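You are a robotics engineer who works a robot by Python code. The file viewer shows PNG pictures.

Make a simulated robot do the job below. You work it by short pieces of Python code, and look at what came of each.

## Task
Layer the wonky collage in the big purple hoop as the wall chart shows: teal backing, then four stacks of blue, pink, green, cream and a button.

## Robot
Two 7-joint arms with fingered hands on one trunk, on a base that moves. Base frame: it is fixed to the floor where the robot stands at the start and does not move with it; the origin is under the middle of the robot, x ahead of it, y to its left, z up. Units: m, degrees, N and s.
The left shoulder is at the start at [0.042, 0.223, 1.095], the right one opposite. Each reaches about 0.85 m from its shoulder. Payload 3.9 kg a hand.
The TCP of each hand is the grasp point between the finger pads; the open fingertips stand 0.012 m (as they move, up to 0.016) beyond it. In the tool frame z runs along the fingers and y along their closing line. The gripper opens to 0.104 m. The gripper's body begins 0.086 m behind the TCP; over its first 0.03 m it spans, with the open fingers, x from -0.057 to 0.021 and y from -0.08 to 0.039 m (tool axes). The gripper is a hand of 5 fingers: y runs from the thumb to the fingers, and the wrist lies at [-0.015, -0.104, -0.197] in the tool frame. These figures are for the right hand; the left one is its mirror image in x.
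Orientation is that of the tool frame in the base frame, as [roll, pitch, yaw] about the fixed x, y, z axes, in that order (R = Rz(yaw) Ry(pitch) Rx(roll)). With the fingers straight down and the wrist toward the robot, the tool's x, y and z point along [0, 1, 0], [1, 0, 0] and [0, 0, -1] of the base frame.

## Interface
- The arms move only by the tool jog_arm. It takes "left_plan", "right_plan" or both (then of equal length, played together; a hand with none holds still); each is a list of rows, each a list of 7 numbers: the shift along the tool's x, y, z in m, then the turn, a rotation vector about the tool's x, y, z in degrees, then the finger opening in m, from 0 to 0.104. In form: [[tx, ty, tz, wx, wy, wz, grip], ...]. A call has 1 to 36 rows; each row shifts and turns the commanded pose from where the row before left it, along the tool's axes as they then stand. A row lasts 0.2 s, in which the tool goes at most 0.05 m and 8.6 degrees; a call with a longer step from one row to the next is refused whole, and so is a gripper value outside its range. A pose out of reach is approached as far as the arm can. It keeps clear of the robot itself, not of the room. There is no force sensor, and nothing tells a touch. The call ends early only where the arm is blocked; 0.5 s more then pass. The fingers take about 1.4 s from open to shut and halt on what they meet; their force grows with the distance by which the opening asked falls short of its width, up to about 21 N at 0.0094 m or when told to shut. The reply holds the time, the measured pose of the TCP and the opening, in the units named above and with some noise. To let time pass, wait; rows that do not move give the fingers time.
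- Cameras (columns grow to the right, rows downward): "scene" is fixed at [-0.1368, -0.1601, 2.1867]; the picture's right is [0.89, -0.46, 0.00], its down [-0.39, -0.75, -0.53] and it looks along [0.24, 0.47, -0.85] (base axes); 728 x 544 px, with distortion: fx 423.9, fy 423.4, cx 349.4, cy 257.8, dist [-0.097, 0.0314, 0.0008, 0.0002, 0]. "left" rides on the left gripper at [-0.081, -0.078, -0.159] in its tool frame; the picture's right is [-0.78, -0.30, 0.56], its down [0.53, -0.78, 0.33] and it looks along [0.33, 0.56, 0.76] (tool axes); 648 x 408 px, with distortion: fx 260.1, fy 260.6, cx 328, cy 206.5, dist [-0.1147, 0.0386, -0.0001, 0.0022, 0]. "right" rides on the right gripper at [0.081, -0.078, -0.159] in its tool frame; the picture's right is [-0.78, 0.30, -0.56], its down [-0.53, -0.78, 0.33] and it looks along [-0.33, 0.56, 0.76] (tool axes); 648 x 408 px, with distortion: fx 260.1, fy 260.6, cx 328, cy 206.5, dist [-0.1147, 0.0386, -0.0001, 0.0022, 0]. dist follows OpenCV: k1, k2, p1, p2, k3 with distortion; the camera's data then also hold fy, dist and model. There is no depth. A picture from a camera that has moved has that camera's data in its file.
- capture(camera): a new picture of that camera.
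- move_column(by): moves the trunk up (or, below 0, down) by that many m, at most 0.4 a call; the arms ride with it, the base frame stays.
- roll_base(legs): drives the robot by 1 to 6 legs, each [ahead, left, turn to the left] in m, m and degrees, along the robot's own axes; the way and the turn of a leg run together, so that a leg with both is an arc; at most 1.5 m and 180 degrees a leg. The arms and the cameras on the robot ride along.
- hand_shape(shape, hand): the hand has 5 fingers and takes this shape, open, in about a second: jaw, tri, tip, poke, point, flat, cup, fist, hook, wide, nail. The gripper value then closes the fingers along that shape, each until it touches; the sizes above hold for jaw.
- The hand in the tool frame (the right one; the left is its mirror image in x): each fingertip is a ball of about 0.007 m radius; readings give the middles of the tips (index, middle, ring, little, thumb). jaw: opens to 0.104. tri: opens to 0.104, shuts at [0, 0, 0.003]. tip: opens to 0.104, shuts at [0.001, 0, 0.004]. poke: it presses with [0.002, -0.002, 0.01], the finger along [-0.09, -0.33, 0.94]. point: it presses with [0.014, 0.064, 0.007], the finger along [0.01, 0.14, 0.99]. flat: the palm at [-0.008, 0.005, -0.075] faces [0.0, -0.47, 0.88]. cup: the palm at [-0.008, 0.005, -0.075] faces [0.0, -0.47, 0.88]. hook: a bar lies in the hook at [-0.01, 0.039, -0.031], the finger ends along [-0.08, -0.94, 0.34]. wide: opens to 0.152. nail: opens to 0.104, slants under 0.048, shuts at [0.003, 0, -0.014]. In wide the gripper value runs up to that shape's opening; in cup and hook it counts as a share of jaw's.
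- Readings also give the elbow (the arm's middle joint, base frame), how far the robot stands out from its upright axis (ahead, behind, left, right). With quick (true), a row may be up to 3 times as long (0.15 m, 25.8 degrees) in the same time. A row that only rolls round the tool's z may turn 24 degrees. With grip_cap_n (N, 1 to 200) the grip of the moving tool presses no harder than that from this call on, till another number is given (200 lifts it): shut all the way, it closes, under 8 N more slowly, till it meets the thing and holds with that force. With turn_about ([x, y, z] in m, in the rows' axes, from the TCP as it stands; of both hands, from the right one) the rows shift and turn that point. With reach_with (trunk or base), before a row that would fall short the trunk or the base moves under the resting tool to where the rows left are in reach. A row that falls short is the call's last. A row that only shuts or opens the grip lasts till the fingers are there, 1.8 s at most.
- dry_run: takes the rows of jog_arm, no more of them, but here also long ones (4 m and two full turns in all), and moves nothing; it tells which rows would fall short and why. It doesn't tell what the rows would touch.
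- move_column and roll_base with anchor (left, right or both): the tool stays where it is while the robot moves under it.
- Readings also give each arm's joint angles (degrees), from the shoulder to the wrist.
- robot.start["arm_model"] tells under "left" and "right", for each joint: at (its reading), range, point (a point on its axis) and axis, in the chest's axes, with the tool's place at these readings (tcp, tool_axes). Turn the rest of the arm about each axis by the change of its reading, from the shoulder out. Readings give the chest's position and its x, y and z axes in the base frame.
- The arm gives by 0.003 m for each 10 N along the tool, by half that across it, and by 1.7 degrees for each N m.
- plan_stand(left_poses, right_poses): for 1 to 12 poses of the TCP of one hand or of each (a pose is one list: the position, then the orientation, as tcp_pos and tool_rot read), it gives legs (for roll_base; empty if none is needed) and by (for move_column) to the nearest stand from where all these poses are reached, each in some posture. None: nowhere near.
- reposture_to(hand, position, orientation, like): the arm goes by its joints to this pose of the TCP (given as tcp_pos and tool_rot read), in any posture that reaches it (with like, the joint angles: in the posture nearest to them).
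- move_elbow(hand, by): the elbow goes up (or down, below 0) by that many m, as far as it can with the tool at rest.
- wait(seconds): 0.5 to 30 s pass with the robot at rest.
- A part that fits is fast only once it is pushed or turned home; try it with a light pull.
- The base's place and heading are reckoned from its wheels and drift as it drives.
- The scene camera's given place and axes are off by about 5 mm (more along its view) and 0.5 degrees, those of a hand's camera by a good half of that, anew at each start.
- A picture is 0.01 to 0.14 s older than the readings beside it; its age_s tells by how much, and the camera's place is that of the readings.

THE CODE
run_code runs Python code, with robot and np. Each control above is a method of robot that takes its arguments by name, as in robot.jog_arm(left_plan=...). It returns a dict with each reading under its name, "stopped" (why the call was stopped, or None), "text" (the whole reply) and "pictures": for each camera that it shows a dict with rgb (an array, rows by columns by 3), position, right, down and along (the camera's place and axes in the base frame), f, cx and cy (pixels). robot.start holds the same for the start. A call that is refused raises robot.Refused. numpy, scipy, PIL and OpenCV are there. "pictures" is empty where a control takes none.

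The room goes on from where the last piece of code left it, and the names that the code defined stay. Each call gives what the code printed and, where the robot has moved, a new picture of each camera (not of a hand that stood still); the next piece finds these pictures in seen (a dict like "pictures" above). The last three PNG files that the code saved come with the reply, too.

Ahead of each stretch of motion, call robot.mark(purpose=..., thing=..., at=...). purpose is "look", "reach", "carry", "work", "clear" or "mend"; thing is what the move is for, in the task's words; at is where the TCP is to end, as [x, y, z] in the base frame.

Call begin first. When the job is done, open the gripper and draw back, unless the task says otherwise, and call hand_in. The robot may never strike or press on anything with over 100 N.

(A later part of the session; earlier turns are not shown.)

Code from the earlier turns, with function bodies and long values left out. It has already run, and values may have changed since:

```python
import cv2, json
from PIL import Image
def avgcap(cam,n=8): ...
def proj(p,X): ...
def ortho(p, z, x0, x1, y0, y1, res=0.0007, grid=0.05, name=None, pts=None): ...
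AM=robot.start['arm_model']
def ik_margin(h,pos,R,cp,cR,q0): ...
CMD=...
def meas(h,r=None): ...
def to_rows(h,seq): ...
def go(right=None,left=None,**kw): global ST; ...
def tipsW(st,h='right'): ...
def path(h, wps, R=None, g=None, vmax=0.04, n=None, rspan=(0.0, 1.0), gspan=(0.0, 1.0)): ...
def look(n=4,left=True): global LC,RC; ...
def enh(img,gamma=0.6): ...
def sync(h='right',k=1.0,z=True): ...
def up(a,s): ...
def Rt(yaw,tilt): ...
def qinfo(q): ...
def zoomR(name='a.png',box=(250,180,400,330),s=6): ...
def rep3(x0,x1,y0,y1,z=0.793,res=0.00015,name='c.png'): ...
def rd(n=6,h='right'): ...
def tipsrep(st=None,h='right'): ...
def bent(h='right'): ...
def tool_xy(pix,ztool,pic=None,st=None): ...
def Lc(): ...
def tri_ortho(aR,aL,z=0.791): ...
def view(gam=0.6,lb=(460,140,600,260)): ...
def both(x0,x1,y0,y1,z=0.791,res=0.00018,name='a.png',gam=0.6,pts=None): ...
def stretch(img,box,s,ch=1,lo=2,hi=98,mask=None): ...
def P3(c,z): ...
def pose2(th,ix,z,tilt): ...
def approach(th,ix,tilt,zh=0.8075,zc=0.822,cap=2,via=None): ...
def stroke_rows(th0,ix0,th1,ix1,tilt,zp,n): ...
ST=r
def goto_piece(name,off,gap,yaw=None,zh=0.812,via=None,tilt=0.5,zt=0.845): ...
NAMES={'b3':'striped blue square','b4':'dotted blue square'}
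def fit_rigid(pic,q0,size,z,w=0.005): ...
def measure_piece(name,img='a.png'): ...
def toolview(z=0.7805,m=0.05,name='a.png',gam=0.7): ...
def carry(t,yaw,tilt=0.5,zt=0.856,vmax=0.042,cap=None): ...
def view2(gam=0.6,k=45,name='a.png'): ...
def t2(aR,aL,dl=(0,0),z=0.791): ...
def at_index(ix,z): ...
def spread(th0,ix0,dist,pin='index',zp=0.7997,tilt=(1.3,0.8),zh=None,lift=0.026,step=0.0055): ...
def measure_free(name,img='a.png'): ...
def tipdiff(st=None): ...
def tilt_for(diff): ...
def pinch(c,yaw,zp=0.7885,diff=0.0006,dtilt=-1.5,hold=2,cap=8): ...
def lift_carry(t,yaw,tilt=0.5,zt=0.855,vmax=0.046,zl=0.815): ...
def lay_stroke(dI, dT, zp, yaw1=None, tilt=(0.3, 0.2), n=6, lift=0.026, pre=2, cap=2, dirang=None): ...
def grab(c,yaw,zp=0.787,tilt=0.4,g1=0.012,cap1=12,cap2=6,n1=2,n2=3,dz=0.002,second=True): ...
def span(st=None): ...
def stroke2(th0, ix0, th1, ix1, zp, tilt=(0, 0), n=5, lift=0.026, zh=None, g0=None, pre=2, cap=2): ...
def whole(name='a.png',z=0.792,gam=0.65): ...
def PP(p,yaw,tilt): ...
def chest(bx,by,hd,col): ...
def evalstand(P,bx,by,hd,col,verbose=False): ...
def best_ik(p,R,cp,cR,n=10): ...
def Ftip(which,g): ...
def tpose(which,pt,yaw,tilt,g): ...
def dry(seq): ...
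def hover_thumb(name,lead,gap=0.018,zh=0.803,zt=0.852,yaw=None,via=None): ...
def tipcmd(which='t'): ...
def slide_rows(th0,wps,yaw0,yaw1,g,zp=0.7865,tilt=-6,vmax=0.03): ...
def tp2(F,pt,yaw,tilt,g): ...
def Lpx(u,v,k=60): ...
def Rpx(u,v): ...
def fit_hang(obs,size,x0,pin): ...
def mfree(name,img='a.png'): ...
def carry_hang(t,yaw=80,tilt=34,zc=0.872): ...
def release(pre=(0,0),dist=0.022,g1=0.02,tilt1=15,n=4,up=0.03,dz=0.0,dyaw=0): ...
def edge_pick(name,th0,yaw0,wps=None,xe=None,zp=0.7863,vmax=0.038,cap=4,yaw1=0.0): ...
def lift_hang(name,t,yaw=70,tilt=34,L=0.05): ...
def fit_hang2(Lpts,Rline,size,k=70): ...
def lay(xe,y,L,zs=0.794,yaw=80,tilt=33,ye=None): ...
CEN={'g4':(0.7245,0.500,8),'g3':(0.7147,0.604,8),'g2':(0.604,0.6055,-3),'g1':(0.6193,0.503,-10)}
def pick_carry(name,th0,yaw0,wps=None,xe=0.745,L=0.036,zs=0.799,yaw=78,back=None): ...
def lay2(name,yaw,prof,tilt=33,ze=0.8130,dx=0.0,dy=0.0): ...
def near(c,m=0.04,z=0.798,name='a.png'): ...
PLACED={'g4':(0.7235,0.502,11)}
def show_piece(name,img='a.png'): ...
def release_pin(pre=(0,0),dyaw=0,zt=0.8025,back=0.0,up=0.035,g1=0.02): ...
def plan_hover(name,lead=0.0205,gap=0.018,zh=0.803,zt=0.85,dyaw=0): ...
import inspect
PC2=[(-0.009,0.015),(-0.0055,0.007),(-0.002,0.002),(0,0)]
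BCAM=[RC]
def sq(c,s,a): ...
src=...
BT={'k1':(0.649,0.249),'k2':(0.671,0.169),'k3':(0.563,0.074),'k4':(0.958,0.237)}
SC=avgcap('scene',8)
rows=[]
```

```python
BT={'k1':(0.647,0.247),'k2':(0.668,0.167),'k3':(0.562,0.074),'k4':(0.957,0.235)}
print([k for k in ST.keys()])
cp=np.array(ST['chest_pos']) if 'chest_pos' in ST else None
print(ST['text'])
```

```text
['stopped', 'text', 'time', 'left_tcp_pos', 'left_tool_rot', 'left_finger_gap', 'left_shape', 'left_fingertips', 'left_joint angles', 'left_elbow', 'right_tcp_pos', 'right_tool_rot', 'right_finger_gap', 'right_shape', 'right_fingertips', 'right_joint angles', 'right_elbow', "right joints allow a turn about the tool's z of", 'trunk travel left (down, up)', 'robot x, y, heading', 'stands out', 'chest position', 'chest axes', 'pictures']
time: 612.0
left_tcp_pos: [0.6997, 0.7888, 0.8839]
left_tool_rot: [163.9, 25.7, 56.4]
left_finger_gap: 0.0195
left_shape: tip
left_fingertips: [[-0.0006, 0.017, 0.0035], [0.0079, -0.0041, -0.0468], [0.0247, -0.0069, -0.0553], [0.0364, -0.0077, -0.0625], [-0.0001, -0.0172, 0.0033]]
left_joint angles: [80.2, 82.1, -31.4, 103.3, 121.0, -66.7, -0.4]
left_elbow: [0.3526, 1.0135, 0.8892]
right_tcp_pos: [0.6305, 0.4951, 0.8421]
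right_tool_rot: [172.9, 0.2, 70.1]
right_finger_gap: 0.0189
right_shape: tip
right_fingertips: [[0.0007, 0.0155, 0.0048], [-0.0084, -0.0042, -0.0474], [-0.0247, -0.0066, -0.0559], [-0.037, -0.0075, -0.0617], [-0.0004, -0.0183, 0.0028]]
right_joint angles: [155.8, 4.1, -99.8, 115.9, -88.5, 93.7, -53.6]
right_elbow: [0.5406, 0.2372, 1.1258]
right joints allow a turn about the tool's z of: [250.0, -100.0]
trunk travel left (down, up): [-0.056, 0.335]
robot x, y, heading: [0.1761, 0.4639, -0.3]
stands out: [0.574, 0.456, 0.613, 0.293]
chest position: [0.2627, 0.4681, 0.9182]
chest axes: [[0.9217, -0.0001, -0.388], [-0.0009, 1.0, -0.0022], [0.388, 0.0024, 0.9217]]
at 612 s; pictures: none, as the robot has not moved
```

```python
cp=np.array(ST['chest position']); cR=np.array(ST['chest axes']).T; q0=np.array(ST['right_joint angles'])
print(np.array(AM['right']['range']))
ST4={'FR':(0.731,0.501),'FL':(0.726,0.6105),'NL':(0.6048,0.6025),'NR':(0.6207,0.4998)}
for n,c in list(BT.items())+list(ST4.items()):
    z=0.78 if n[0]=='k' else 0.795
    print(n,[(y,)+tuple(float(v) for v in ik_margin('right',(c[0],c[1],z),Rt(y,0),cp,cR,q0)[:2]) for y in (-20,0,20,40,60,80,100)])
```

```text
[[ -66.  170.]
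 [ -23.  147.]
 [-147.  147.]
 [   2.  144.]
 [-164.  164.]
 [-115.  115.]
 [-172.  172.]]
k1 [(-20, 0.0, 11.0), (0, 0.0, 13.0), (20, 0.0, 15.0), (40, 0.0, 11.0), (60, 0.0, 6.0), (80, 0.0, 4.0), (100, 0.0, 5.0)]
k2 [(-20, 0.0, 7.0), (0, 0.0, 9.0), (20, 0.0, 12.0), (40, 0.0, 13.0), (60, 0.0, 10.0), (80, 0.0, 10.0), (100, 0.0, 13.0)]
k3 [(-20, 0.006, 0.0), (0, 0.01, 0.0), (20, 0.007, 0.0), (40, 0.008, 0.0), (60, 0.007, 0.0), (80, 0.0, 1.0), (100, 0.0, 7.0)]
k4 [(-20, 0.039, 5.0), (0, 0.015, 5.0), (20, 0.0, 25.0), (40, 0.0, 30.0), (60, 0.0, 31.0), (80, 0.0, 36.0), (100, 0.0, 12.0)]
FR [(-20, 0.0, 1.0), (0, 0.0, 6.0), (20, 0.0, 11.0), (40, 0.0, 18.0), (60, 0.0, 25.0), (80, 0.0, 26.0), (100, 0.0, 27.0)]
FL [(-20, 0.042, 0.0), (0, 0.032, 0.0), (20, 0.017, 0.0), (40, 0.0, 0.0), (60, 0.0, 6.0), (80, 0.0, 14.0), (100, 0.0, 21.0)]
NL [(-20, 0.014, 0.0), (0, 0.012, 0.0), (20, 0.003, 0.0), (40, 0.0, 1.0), (60, 0.0, 7.0), (80, 0.0, 13.0), (100, 0.0, 19.0)]
NR [(-20, 0.0, 10.0), (0, 0.0, 11.0), (20, 0.0, 14.0), (40, 0.0, 17.0), (60, 0.0, 21.0), (80, 0.0, 24.0), (100, 0.0, 19.0)]
at 612 s; pictures: none, as the robot has not moved
```

```python
for k in BT: NAMES[k]='button'
robot.mark(purpose='reach',thing='button',at=[0.647,0.247,0.785])
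ST=robot.hand_shape(shape='nail',hand='right'); print(ST['stopped'],ST['right_finger_gap'],ST['right_fingertips'],ST['right_tcp_pos'])
sync('right'); CMD['right']['g']=ST['right_finger_gap']
def hover_btn(c,yaw,z=0.803,g=0.030,zt=0.845,off=(0.0015,0.0)):
    R=Rt(yaw,0); t=np.array([c[0],c[1],z])-R@np.array([off[0],off[1],0]); sync('right'); p0=CMD['right']['p']; d=t[:2]-p0[:2]; L=np.linalg.norm(d)
    wps=[np.r_[p0[:2]+d*min(0.3,0.06/L),zt],np.r_[t[:2]-d*min(0.3,0.05/L),zt-0.012],t]
    seq=path('right',wps,R=R,g=g,vmax=0.048,rspan=(0,0.9),gspan=(0,0.6))
    if not dry(seq): return None
    robot.mark(purpose='reach',thing='button',at=[float(t[0]),float(t[1]),0.785])
    r=go(seq); tipsrep(); return r
def show_btn(c,z=0.7845,name='a.png',m=0.028):
    look(5,left=False); T=tipsW(ST)[[0,4]]; P=np.r_[T[:,:2],[T[:,:2].mean(0)]]
    a=ortho(RC,z,c[0]-m,c[0]+m,c[1]-m,c[1]+m,res=2*m/800,grid=0.01,pts=P)[:800,:800]
    b=up(RC['rgb'][220:320,265:365],8)
    Image.fromarray(enh(np.hstack([a,b]),0.7)).save(name)
r=hover_btn(BT['k1'],60)
if r: show_btn(BT['k1'])
```

```text
None 0.0953 [[0.0003, 0.0552, 0.0023], [-0.0084, -0.0042, -0.0474], [-0.0247, -0.0066, -0.0559], [-0.037, -0.0075, -0.0617], [-0.0001, -0.058, 0.0021]] [0.6306, 0.4951, 0.8418]
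t 615.3 stop None pos [0.644  0.2453 0.8055] rot [180.0, -0.1, 59.9] err mm [-2.2 -0.4  2.5] gap 0.0304 q [150.0, 53.3, -107.8, 137.1, -100.7, 95.8, -70.7]
   idx [ 0.0007  0.0212 -0.0147] thumb [ 0.0019 -0.0238 -0.0144]
   tips W [[0.6627, 0.2353, 0.8202], [0.6243, 0.2589, 0.8199]] span 0.045
at 615 s; pictures: scene, right, a.png
```

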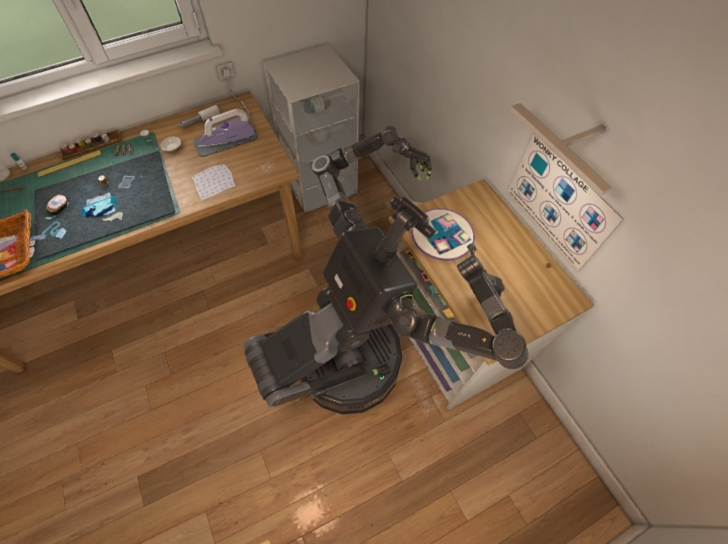

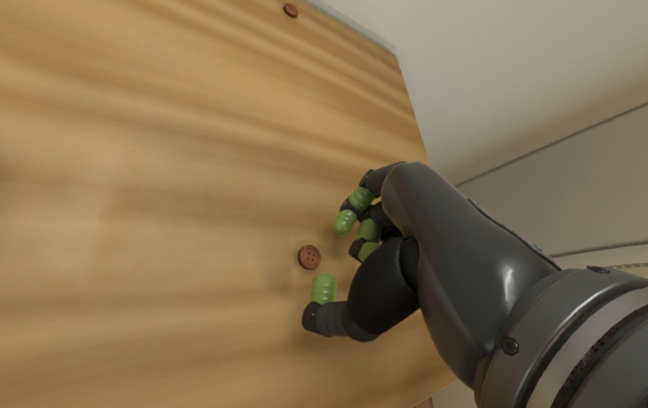

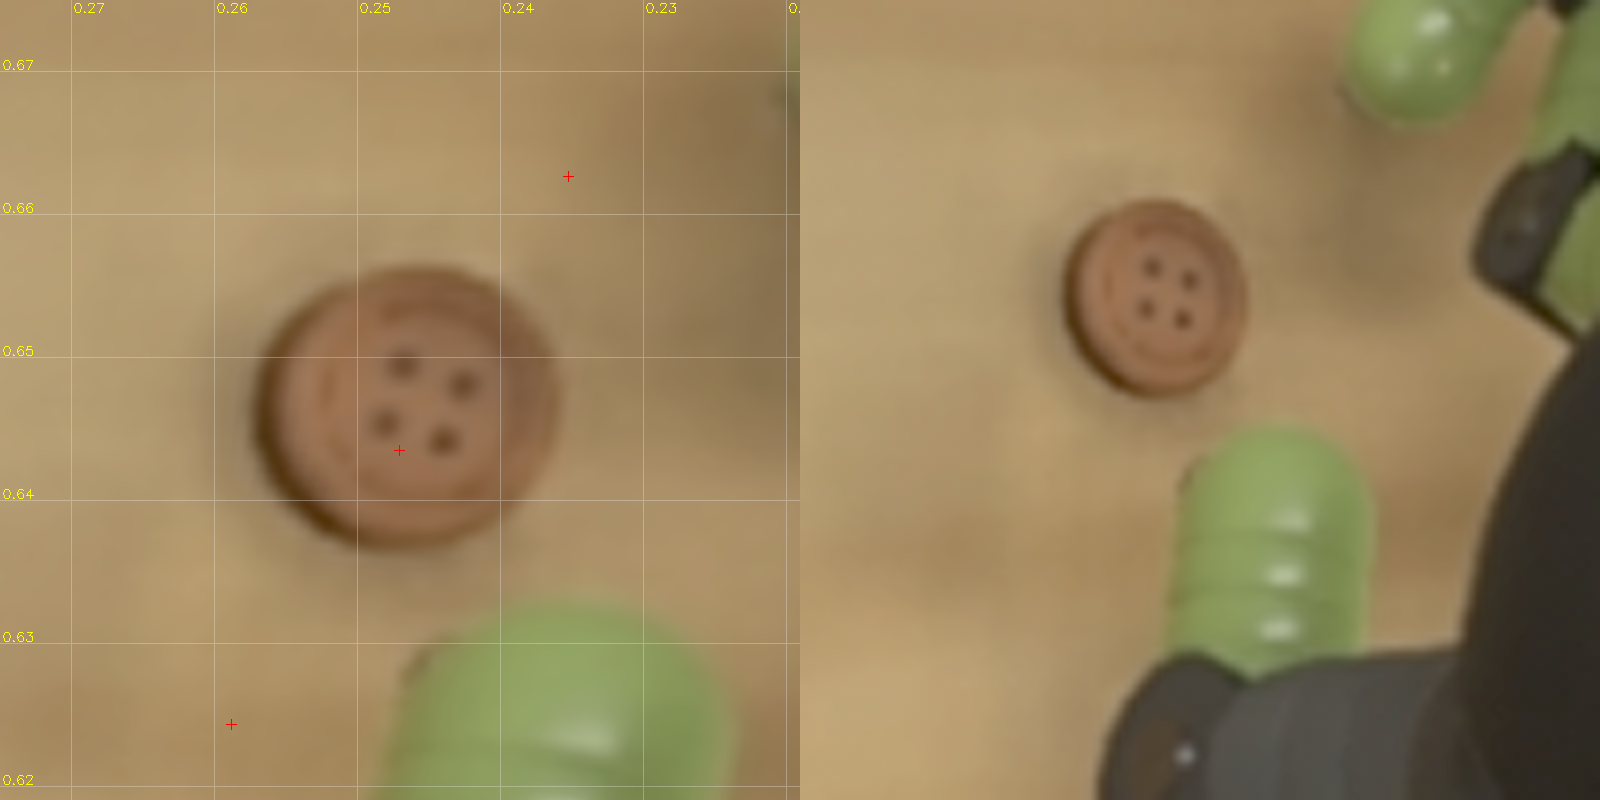

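```python
def down_btn(c,yaw,ztip=0.7858,g=0.030):
    sync('right'); F=np.array(ST['right_fingertips'])[[0,4]].mean(0); z0=(CMD['right']['p']+CMD['right']['R']@F)[2]
    zs=[z for z in (0.809,0.797) if z<z0-0.005]+[0.7905,0.7875,ztip]
    seq=[tp2(F,P3(c,z),yaw,0,g) for z in zs]
    if not dry(seq): return None
    r=go(seq); tipsrep(); return r
r=down_btn((0.6467,0.2454),60)
show_btn((0.6467,0.2454))
```

```text
t 616.5 stop None pos [0.6497 0.2429 0.7727] rot [179.8, -0.2, 59.9] err mm [ 2.5 -0.7  1.4] gap 0.0303 q [147.8, 53.2, -111.9, 138.4, -106.1, 93.2, -68.1]
   idx [ 0.001   0.0218 -0.0139] thumb [ 0.0016 -0.023  -0.0151]
   tips W [[0.669, 0.2328, 0.7867], [0.6305, 0.2558, 0.7877]] span 0.0448
at 617 s; pictures: scene, right, a.png
```

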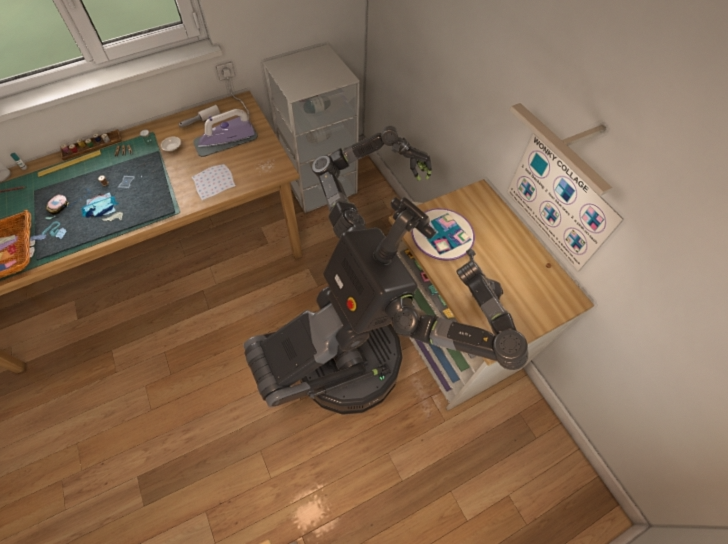

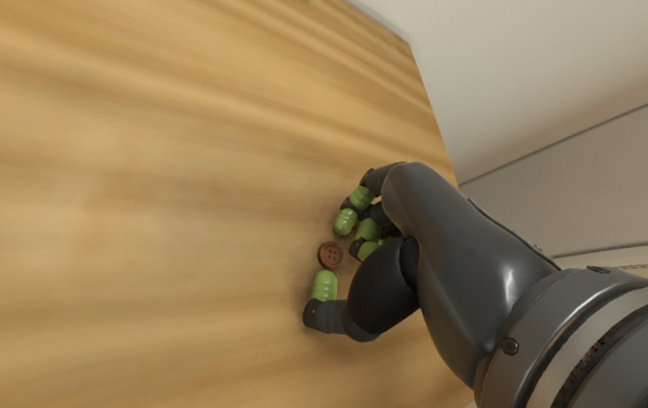

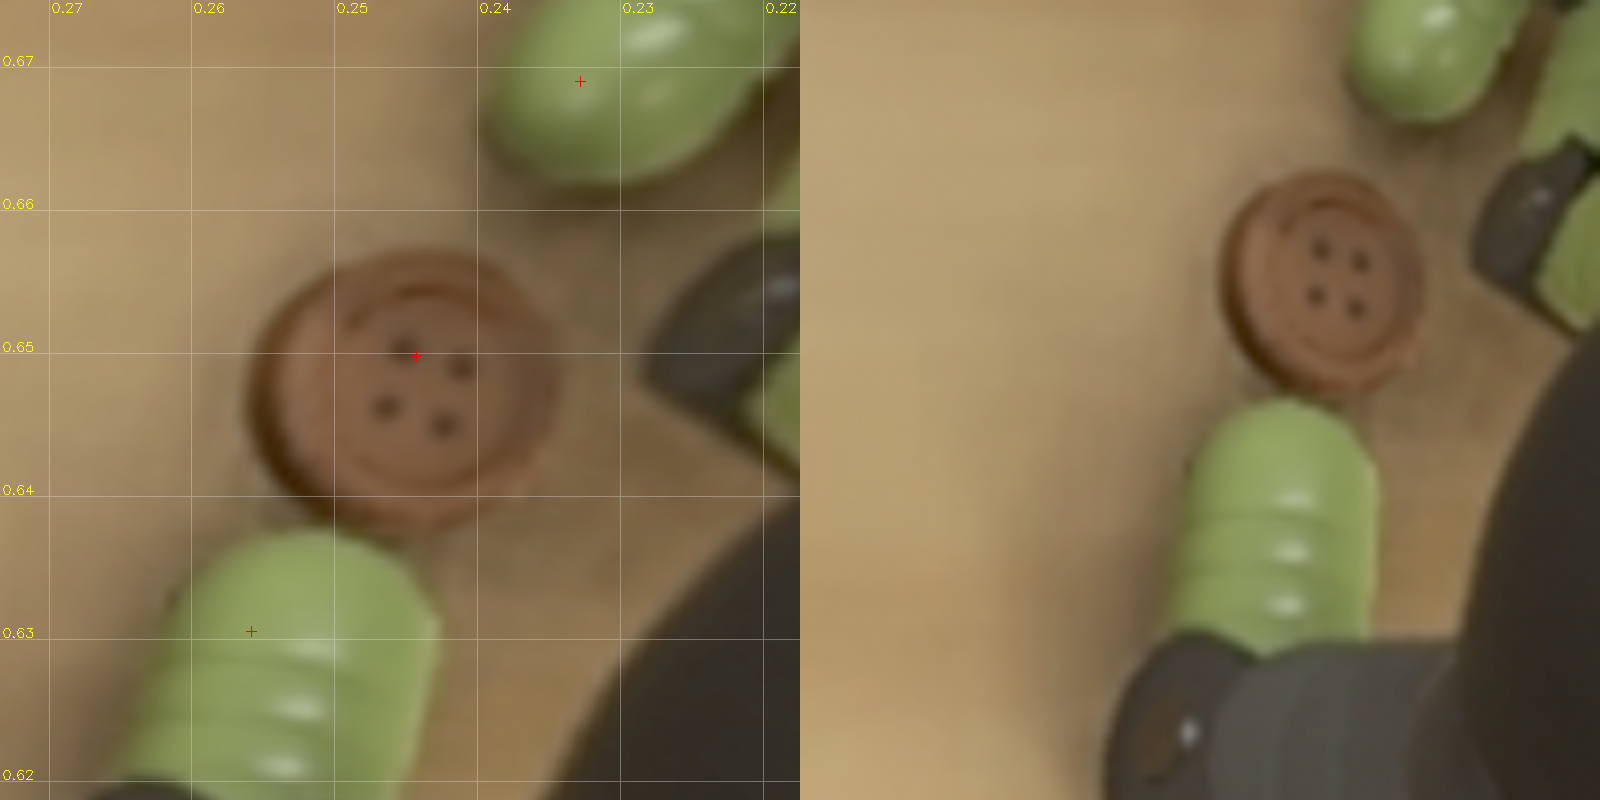

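```python
def shut_lift(dz=-0.0008,n=3):
    p,R=CMD['right']['p'].copy(),CMD['right']['R']; g=CMD['right']['g']
    seq=([(p+[0,0,dz],R,g)] if dz else [])+[(p+[0,0,dz],R,0.0)]
    r=go(seq,grip_cap_n=5); tipsrep()
    robot.mark(purpose='carry',thing='button',at=[float(v) for v in BTGT])
    r=go([(p+[0,0,dz+0.008*(i+1)],R,0.0) for i in range(n)]); tipsrep(); return r
BTGT=(0.726,0.6105,0.79)
r=shut_lift()
T=tipsW(ST)[[0,4]].mean(0); show_btn(T[:2],z=T[2]-0.002)
```

```text
t 617.4 stop None pos [0.6512 0.2448 0.773 ] rot [179.8, -0.3, 59.8] err mm [4.  1.2 2.5] gap 0.0203 q [147.6, 53.0, -111.9, 138.1, -106.3, 93.1, -68.0]
   idx [ 0.0033  0.0161 -0.0139] thumb [ 0.0021 -0.0177 -0.0149]
   tips W [[0.6667, 0.2395, 0.787], [0.6369, 0.2555, 0.7878]] span 0.0338
t 618.6 stop None pos [0.6491 0.242  0.7949] rot [179.8, 0.0, 59.9] err mm [ 1.9 -1.6  0.4] gap 0.0143 q [150.0, 53.4, -109.5, 137.1, -102.2, 94.7, -70.5]
   idx [ 0.0025  0.0144 -0.014 ] thumb [ 0.0012 -0.0159 -0.0155]
   tips W [[0.6628, 0.237, 0.809], [0.6359, 0.251, 0.8103]] span 0.0304
at 619 s; pictures: scene, right, a.png
```

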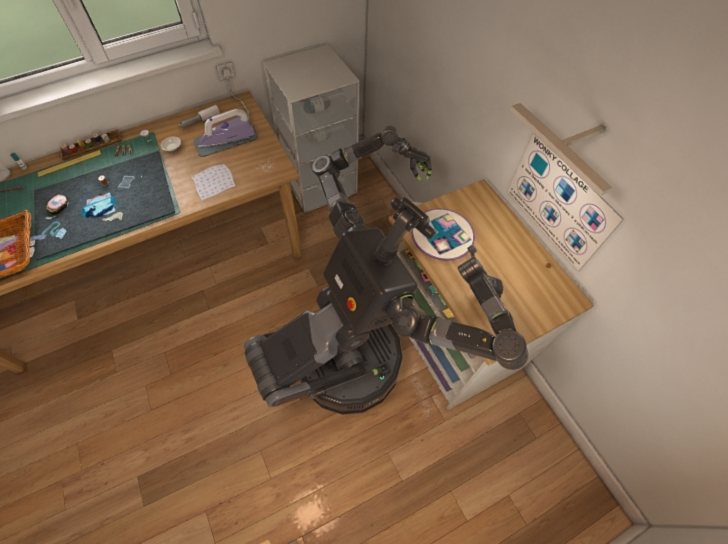

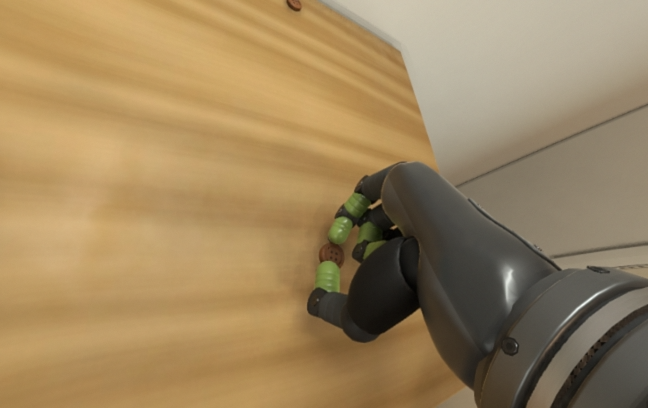

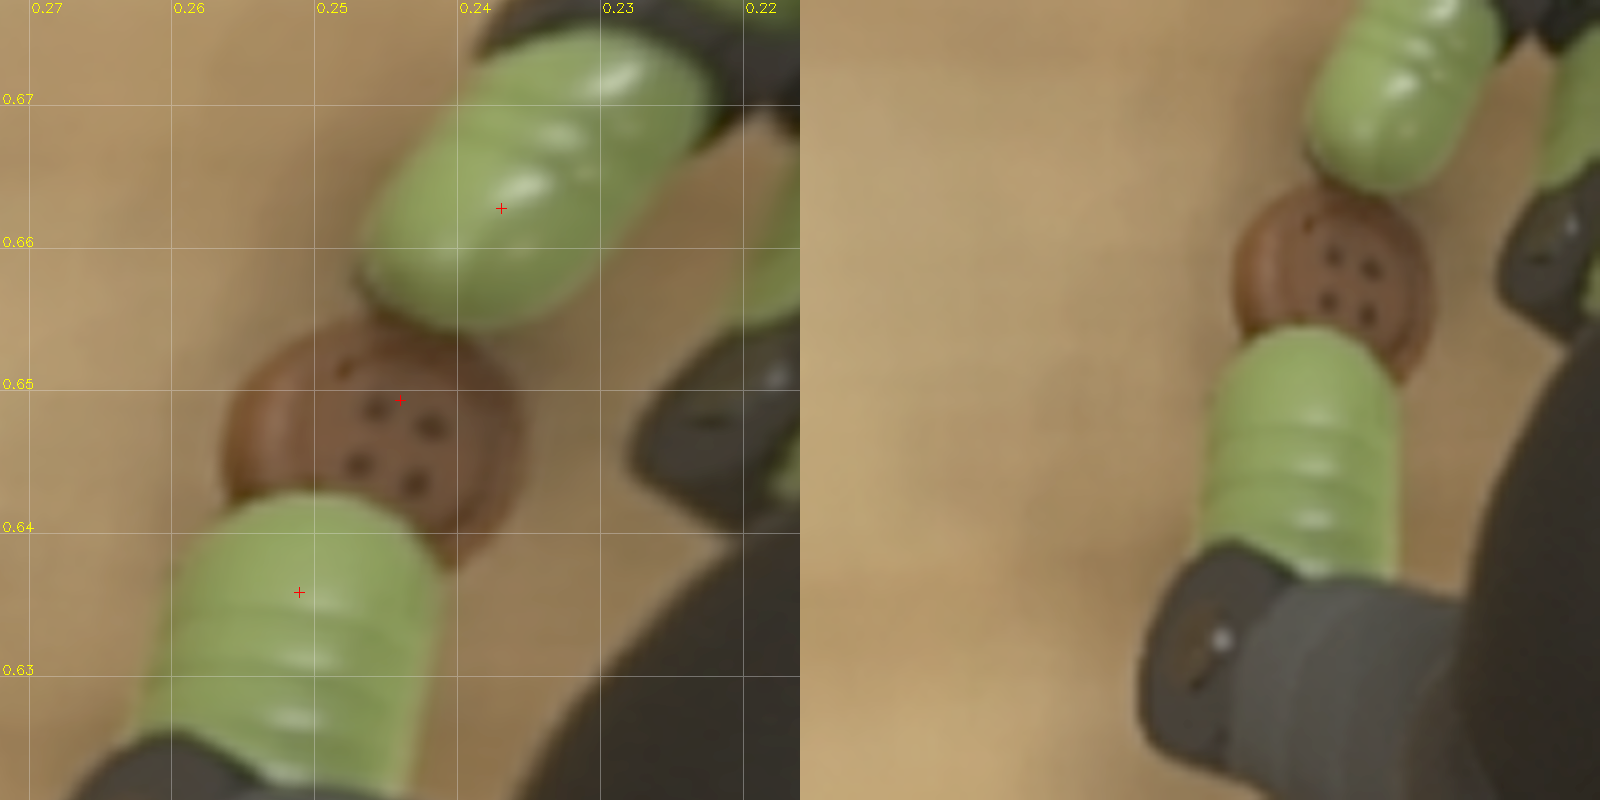

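```python
def btn_tool(uvhint=None):
    # centre of the held button's top face in the tool frame (its top lies 0.0122 behind the TCP)
    return FB
FB=np.array([0.0003,-0.0028,-0.0122])
def carry_btn(c,yaw,zb=0.812,zc=0.826):
    sync('right'); p0=CMD['right']['p'].copy(); t,R,_=tp2(FB,P3(c,zb),yaw,0,0); d=t[:2]-p0[:2]; L=np.linalg.norm(d)
    wps=[np.r_[p0[:2]+d*min(0.25,0.04/L),zc-0.008],np.r_[p0[:2]+d*0.5,zc],np.r_[t[:2]-d*min(0.25,0.035/L),zc-0.008],t]
    seq=path('right',wps,R=R,g=0.0,vmax=0.046,rspan=(0.05,0.9))
    if not dry(seq): return None
    r=go(seq); tipsrep(); return r
r=carry_btn((0.7255,0.6105),78)
look(3); near((0.7255,0.6105),m=0.03,z=0.798); view2(name='b.png',k=60)
p,R=meas('right',ST); print(p+R@FB)
```

```text
t 621.7 stop None pos [0.7279 0.6118 0.799 ] rot [-179.8, -0.2, 78.1] err mm [-0.3  2.2 -0.8] gap 0.0142 q [131.0, -8.8, -93.3, 82.0, -107.2, 94.0, -78.4]
   idx [ 0.0031  0.0136 -0.0135] thumb [ 0.0023 -0.016  -0.0143]
   tips W [[0.7419, 0.612, 0.8125], [0.7128, 0.6173, 0.8134]] span 0.0296
[0.72525493 0.61262043 0.81121067]
at 622 s; pictures: scene, right, a.png, b.png
```

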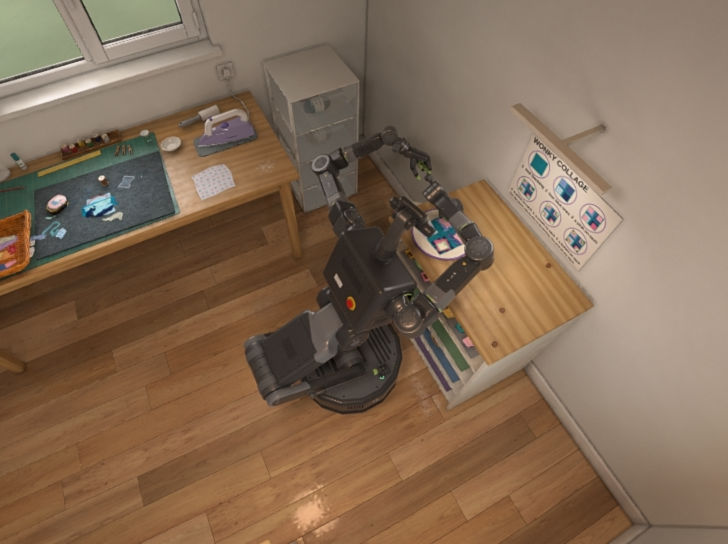

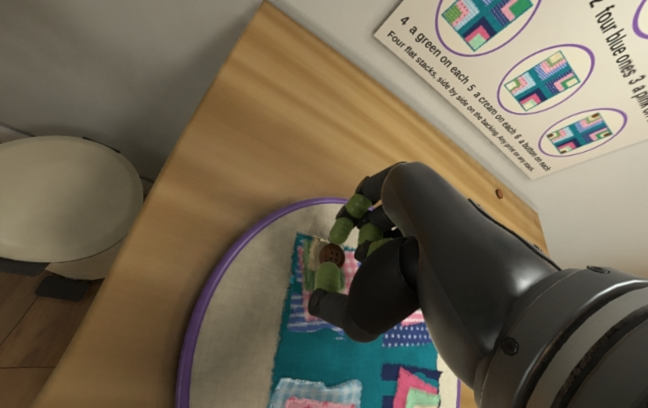

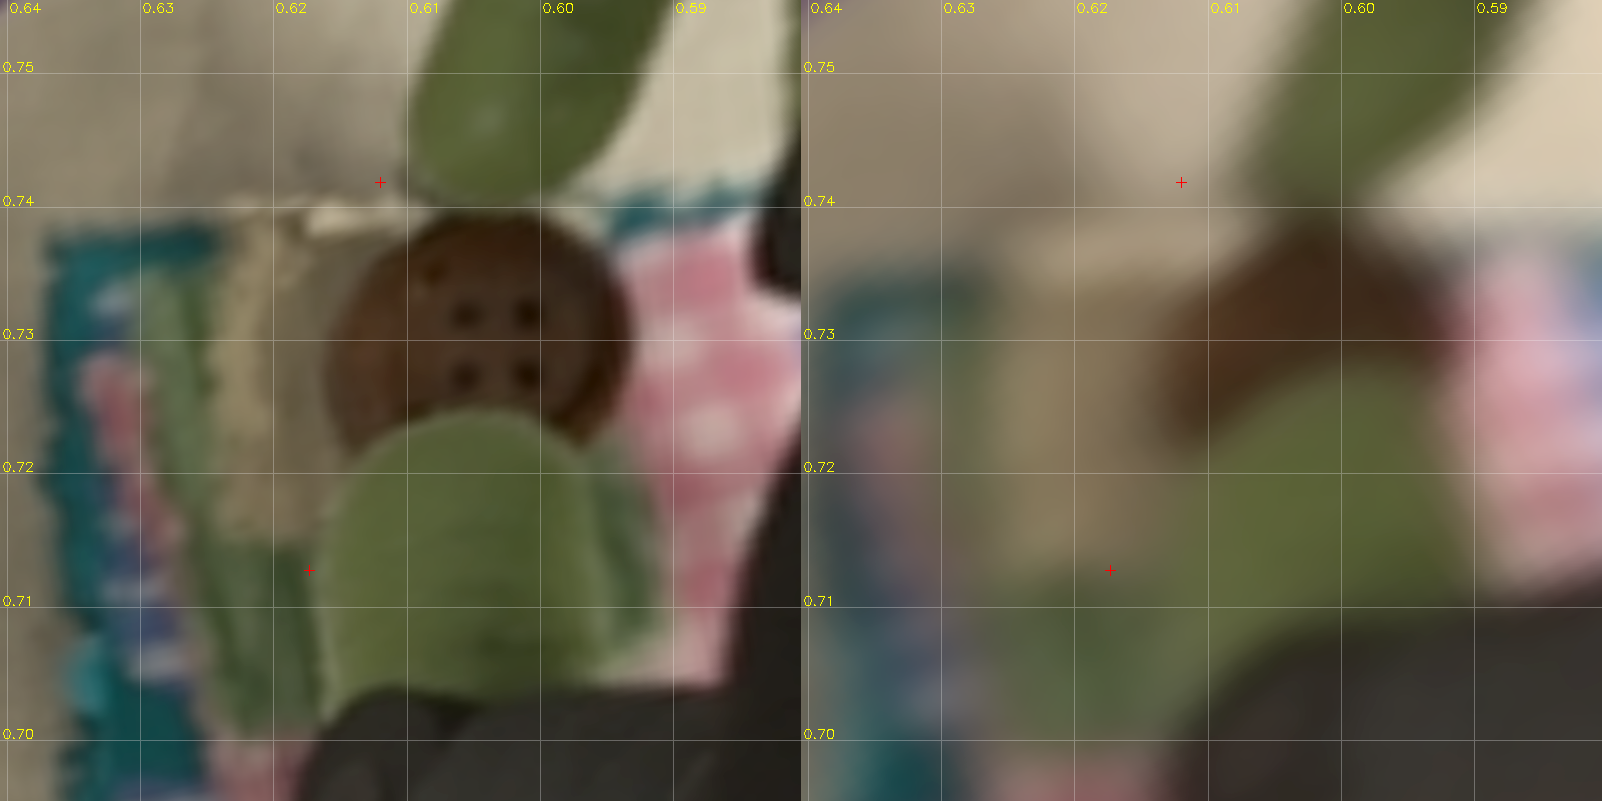

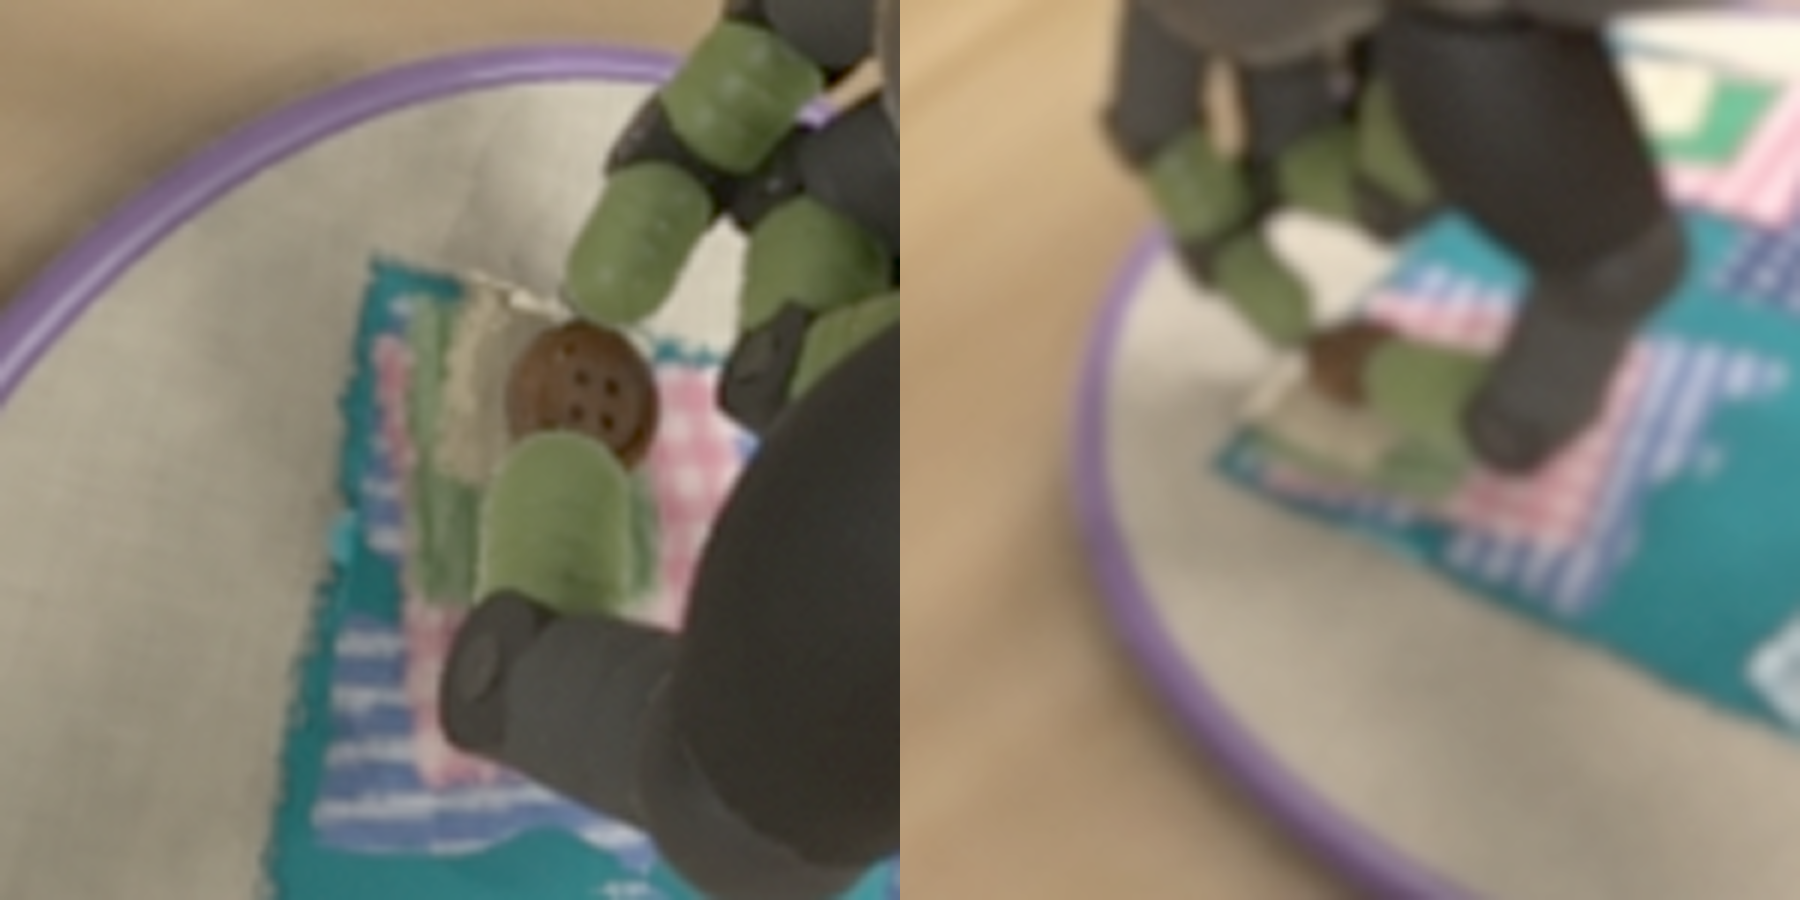

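```python
def set_btn(d=(0,0),zb=0.8018,g=0.026,up=0.03):
    sync('right'); p,R=CMD['right']['p'].copy(),CMD['right']['R']; yaw=np.degrees(np.arctan2(R[1,0],R[0,0])); b=p+R@FB; c=b[:2]+np.array(d)
    seq=[tp2(FB,P3(c,z),yaw,0,0.0) for z in (max(zb+0.004,(b[2]+zb)/2),zb+0.001,zb,zb)]
    if not dry(seq): return None
    r=go(seq); tipsrep(); p,R,_=seq[-1]
    robot.mark(purpose='clear',thing='button',at=[float(p[0]),float(p[1]),float(p[2]+up)])
    r=go([(p,R,g),(p+[0,0,0.004],R,g),(p+[0,0,0.014],R,g),(p+[0,0,up],R,g)]); tipsrep(); return r
r=set_btn((0.001,-0.001))
look(3); near((0.7255,0.6105),m=0.03,z=0.799); view2(name='b.png',k=60)
```

```text
t 622.8 stop None pos [0.7297 0.61   0.7897] rot [-179.8, -0.3, 78.1] err mm [ 0.8 -0.8  0.1] gap 0.0142 q [130.3, -8.5, -94.0, 82.7, -107.9, 93.4, -77.7]
   idx [ 0.0031  0.0136 -0.0135] thumb [ 0.0023 -0.016  -0.0143]
   tips W [[0.7437, 0.6102, 0.8032], [0.7146, 0.6155, 0.8041]] span 0.0296
t 625.0 stop None pos [0.728  0.6108 0.8185] rot [-179.8, -0.3, 78.2] err mm [-0.9  0.  -1.1] gap 0.0263 q [132.9, -8.5, -91.7, 81.1, -105.7, 95.0, -80.1]
   idx [ 0.0023  0.0209 -0.0131] thumb [ 0.0016 -0.021  -0.0143]
   tips W [[0.749, 0.6087, 0.8315], [0.7078, 0.6166, 0.8329]] span 0.0419
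at 625 s; pictures: scene, right, a.png, b.png
```

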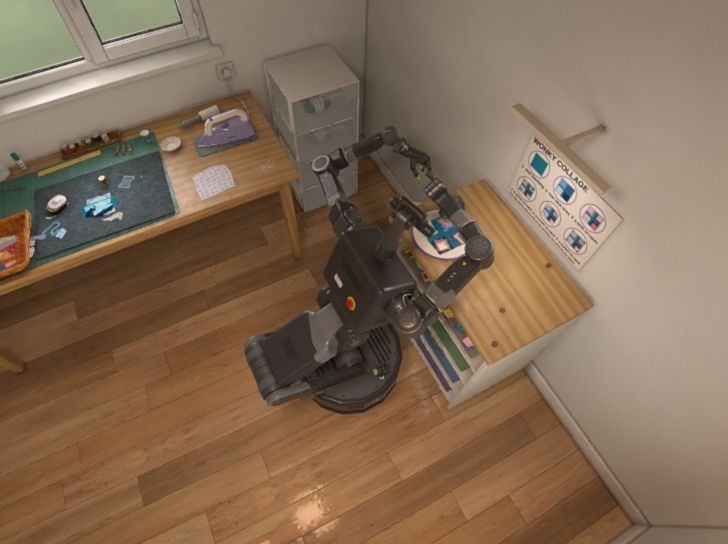

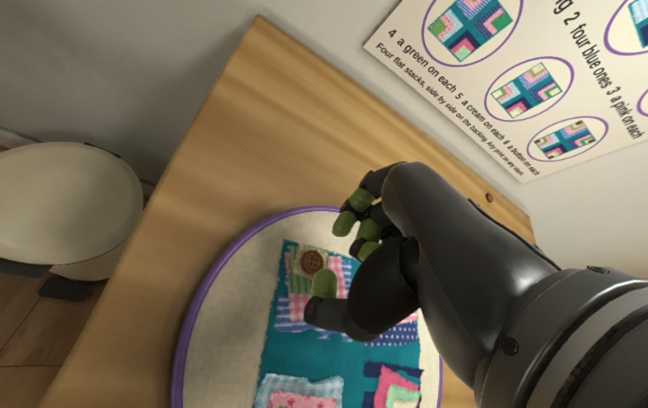

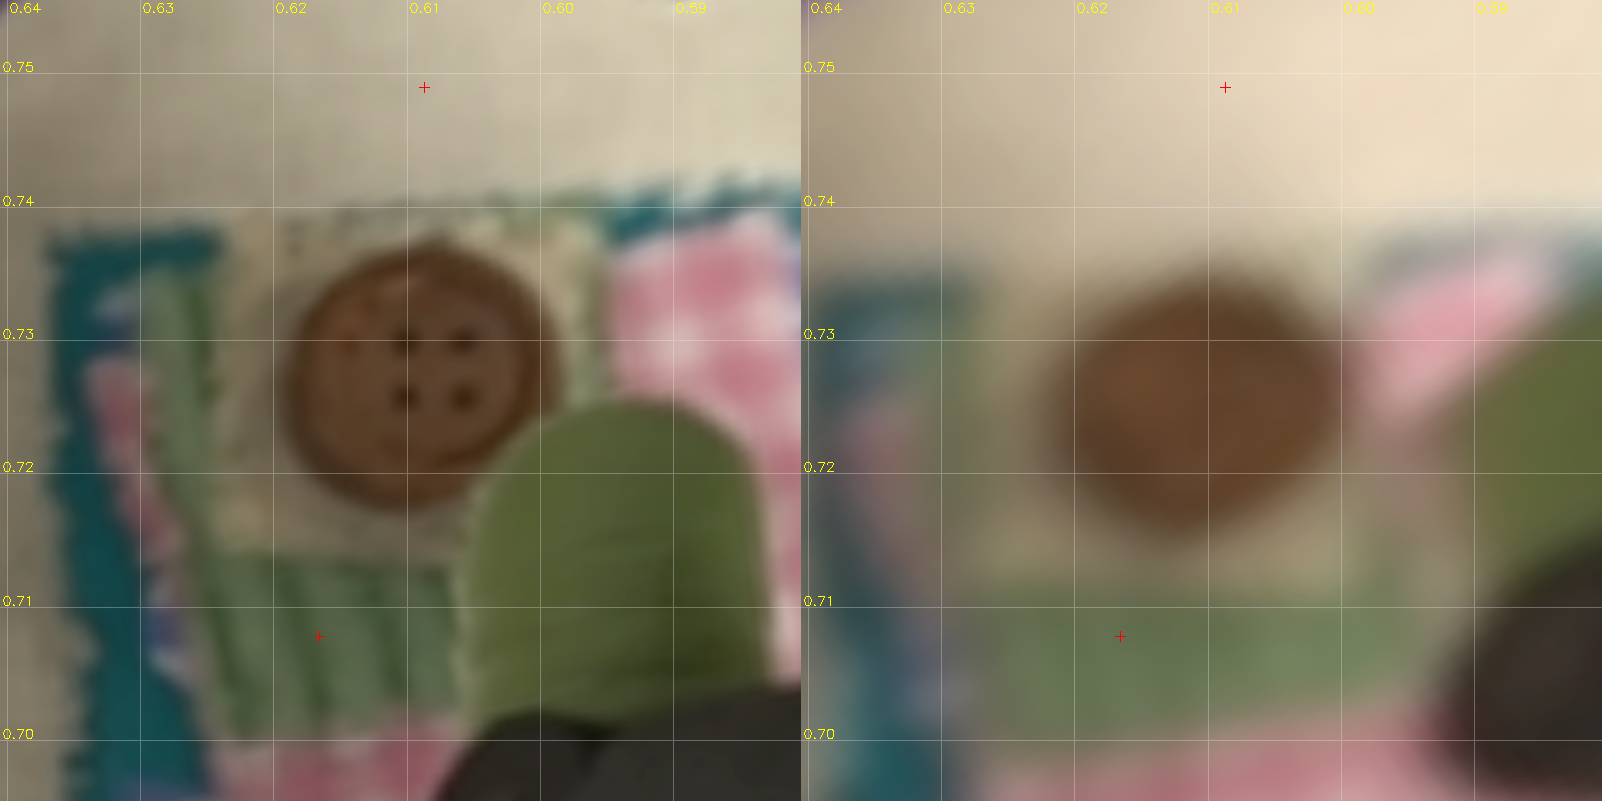

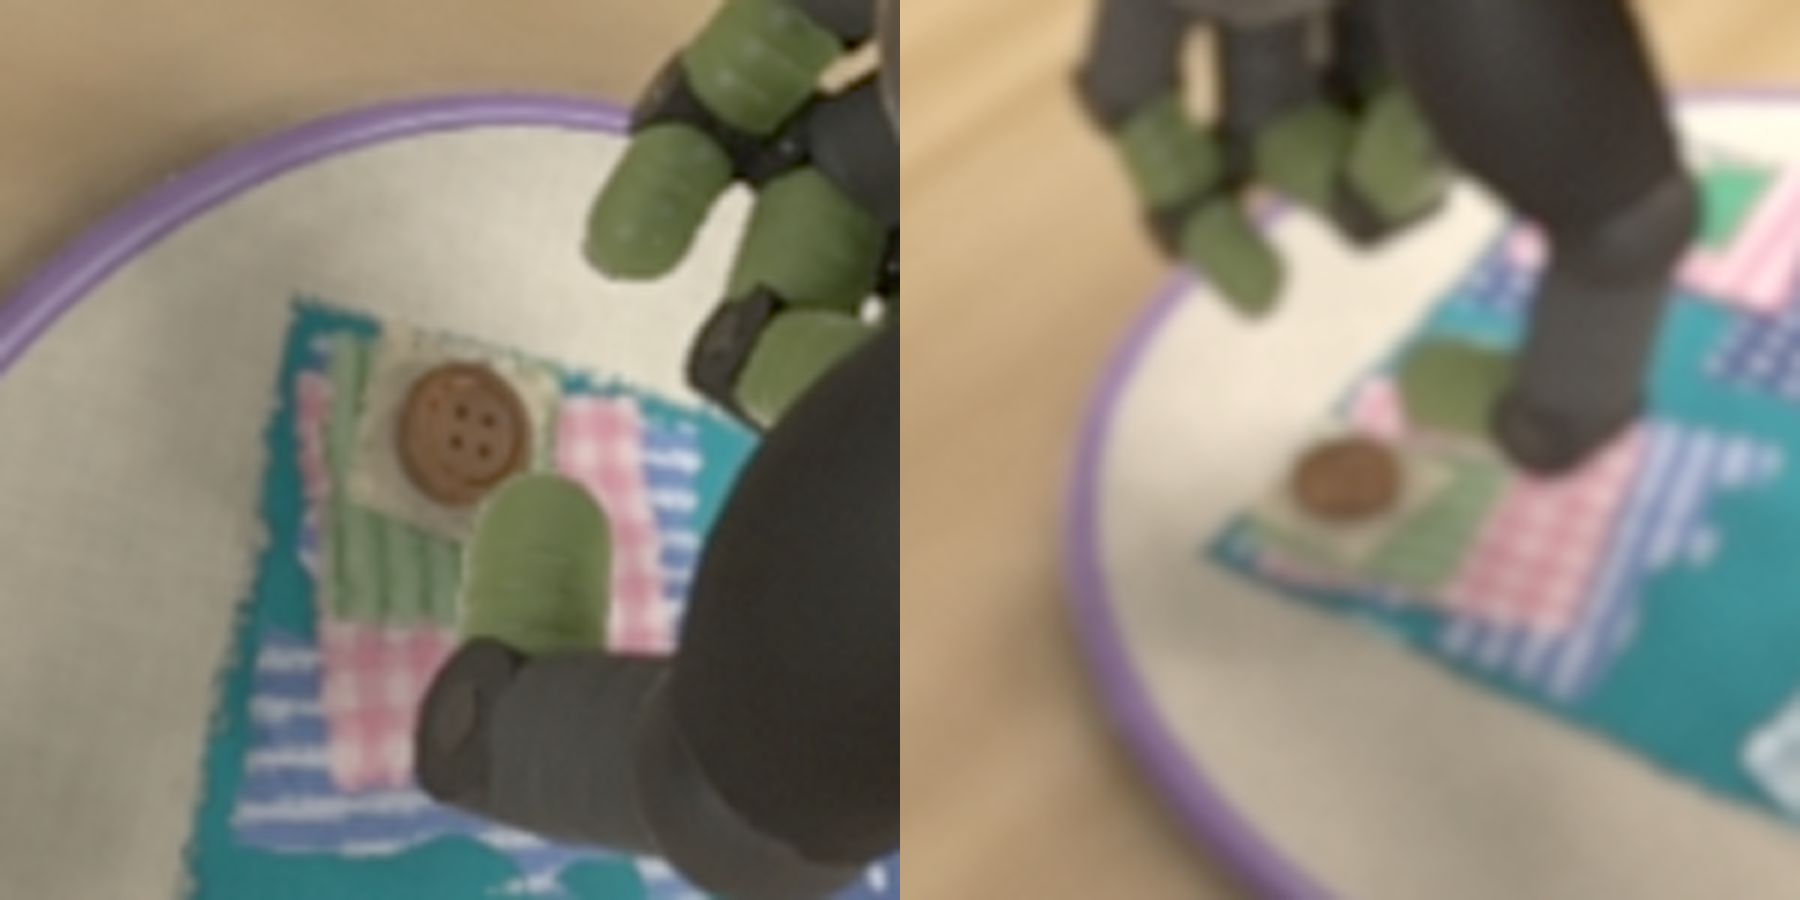

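```python
SC=avgcap('scene',6)
a=ortho(SC,0.780,0.88,1.08,0.05,0.45,res=0.0004,grid=0.02); b=ortho(RC,0.780,0.88,1.08,0.05,0.45,res=0.0004,grid=0.02)
Image.fromarray(enh(np.vstack([a,b]),0.8)).save('a.png')
p,R=meas('right',ST); L_=Lc()
ys=np.arange(0.08,-0.09,-0.0002); zs=np.arange(-0.16,0.02,0.0002); Y,Z=np.meshgrid(ys,zs)
Pw=p+np.c_[np.zeros(Y.size),Y.ravel(),Z.ravel()]@R.T; uv=proj(L_,Pw).astype(np.float32)
im=cv2.remap(L_['rgb'],uv[:,0].reshape(Y.shape),uv[:,1].reshape(Y.shape),cv2.INTER_CUBIC); im=np.ascontiguousarray(enh(im,0.6))
for y in np.arange(-0.08,0.081,0.01):
    c=int((0.08-y)/0.0002); cv2.line(im,(c,0),(c,im.shape[0]),(255,255,0),1); cv2.putText(im,'%.2f'%y,(c+1,12),0,0.4,(255,0,0),1)
Image.fromarray(im).save('b.png')
```

```text
at 625 s; pictures: a.png, b.png
```

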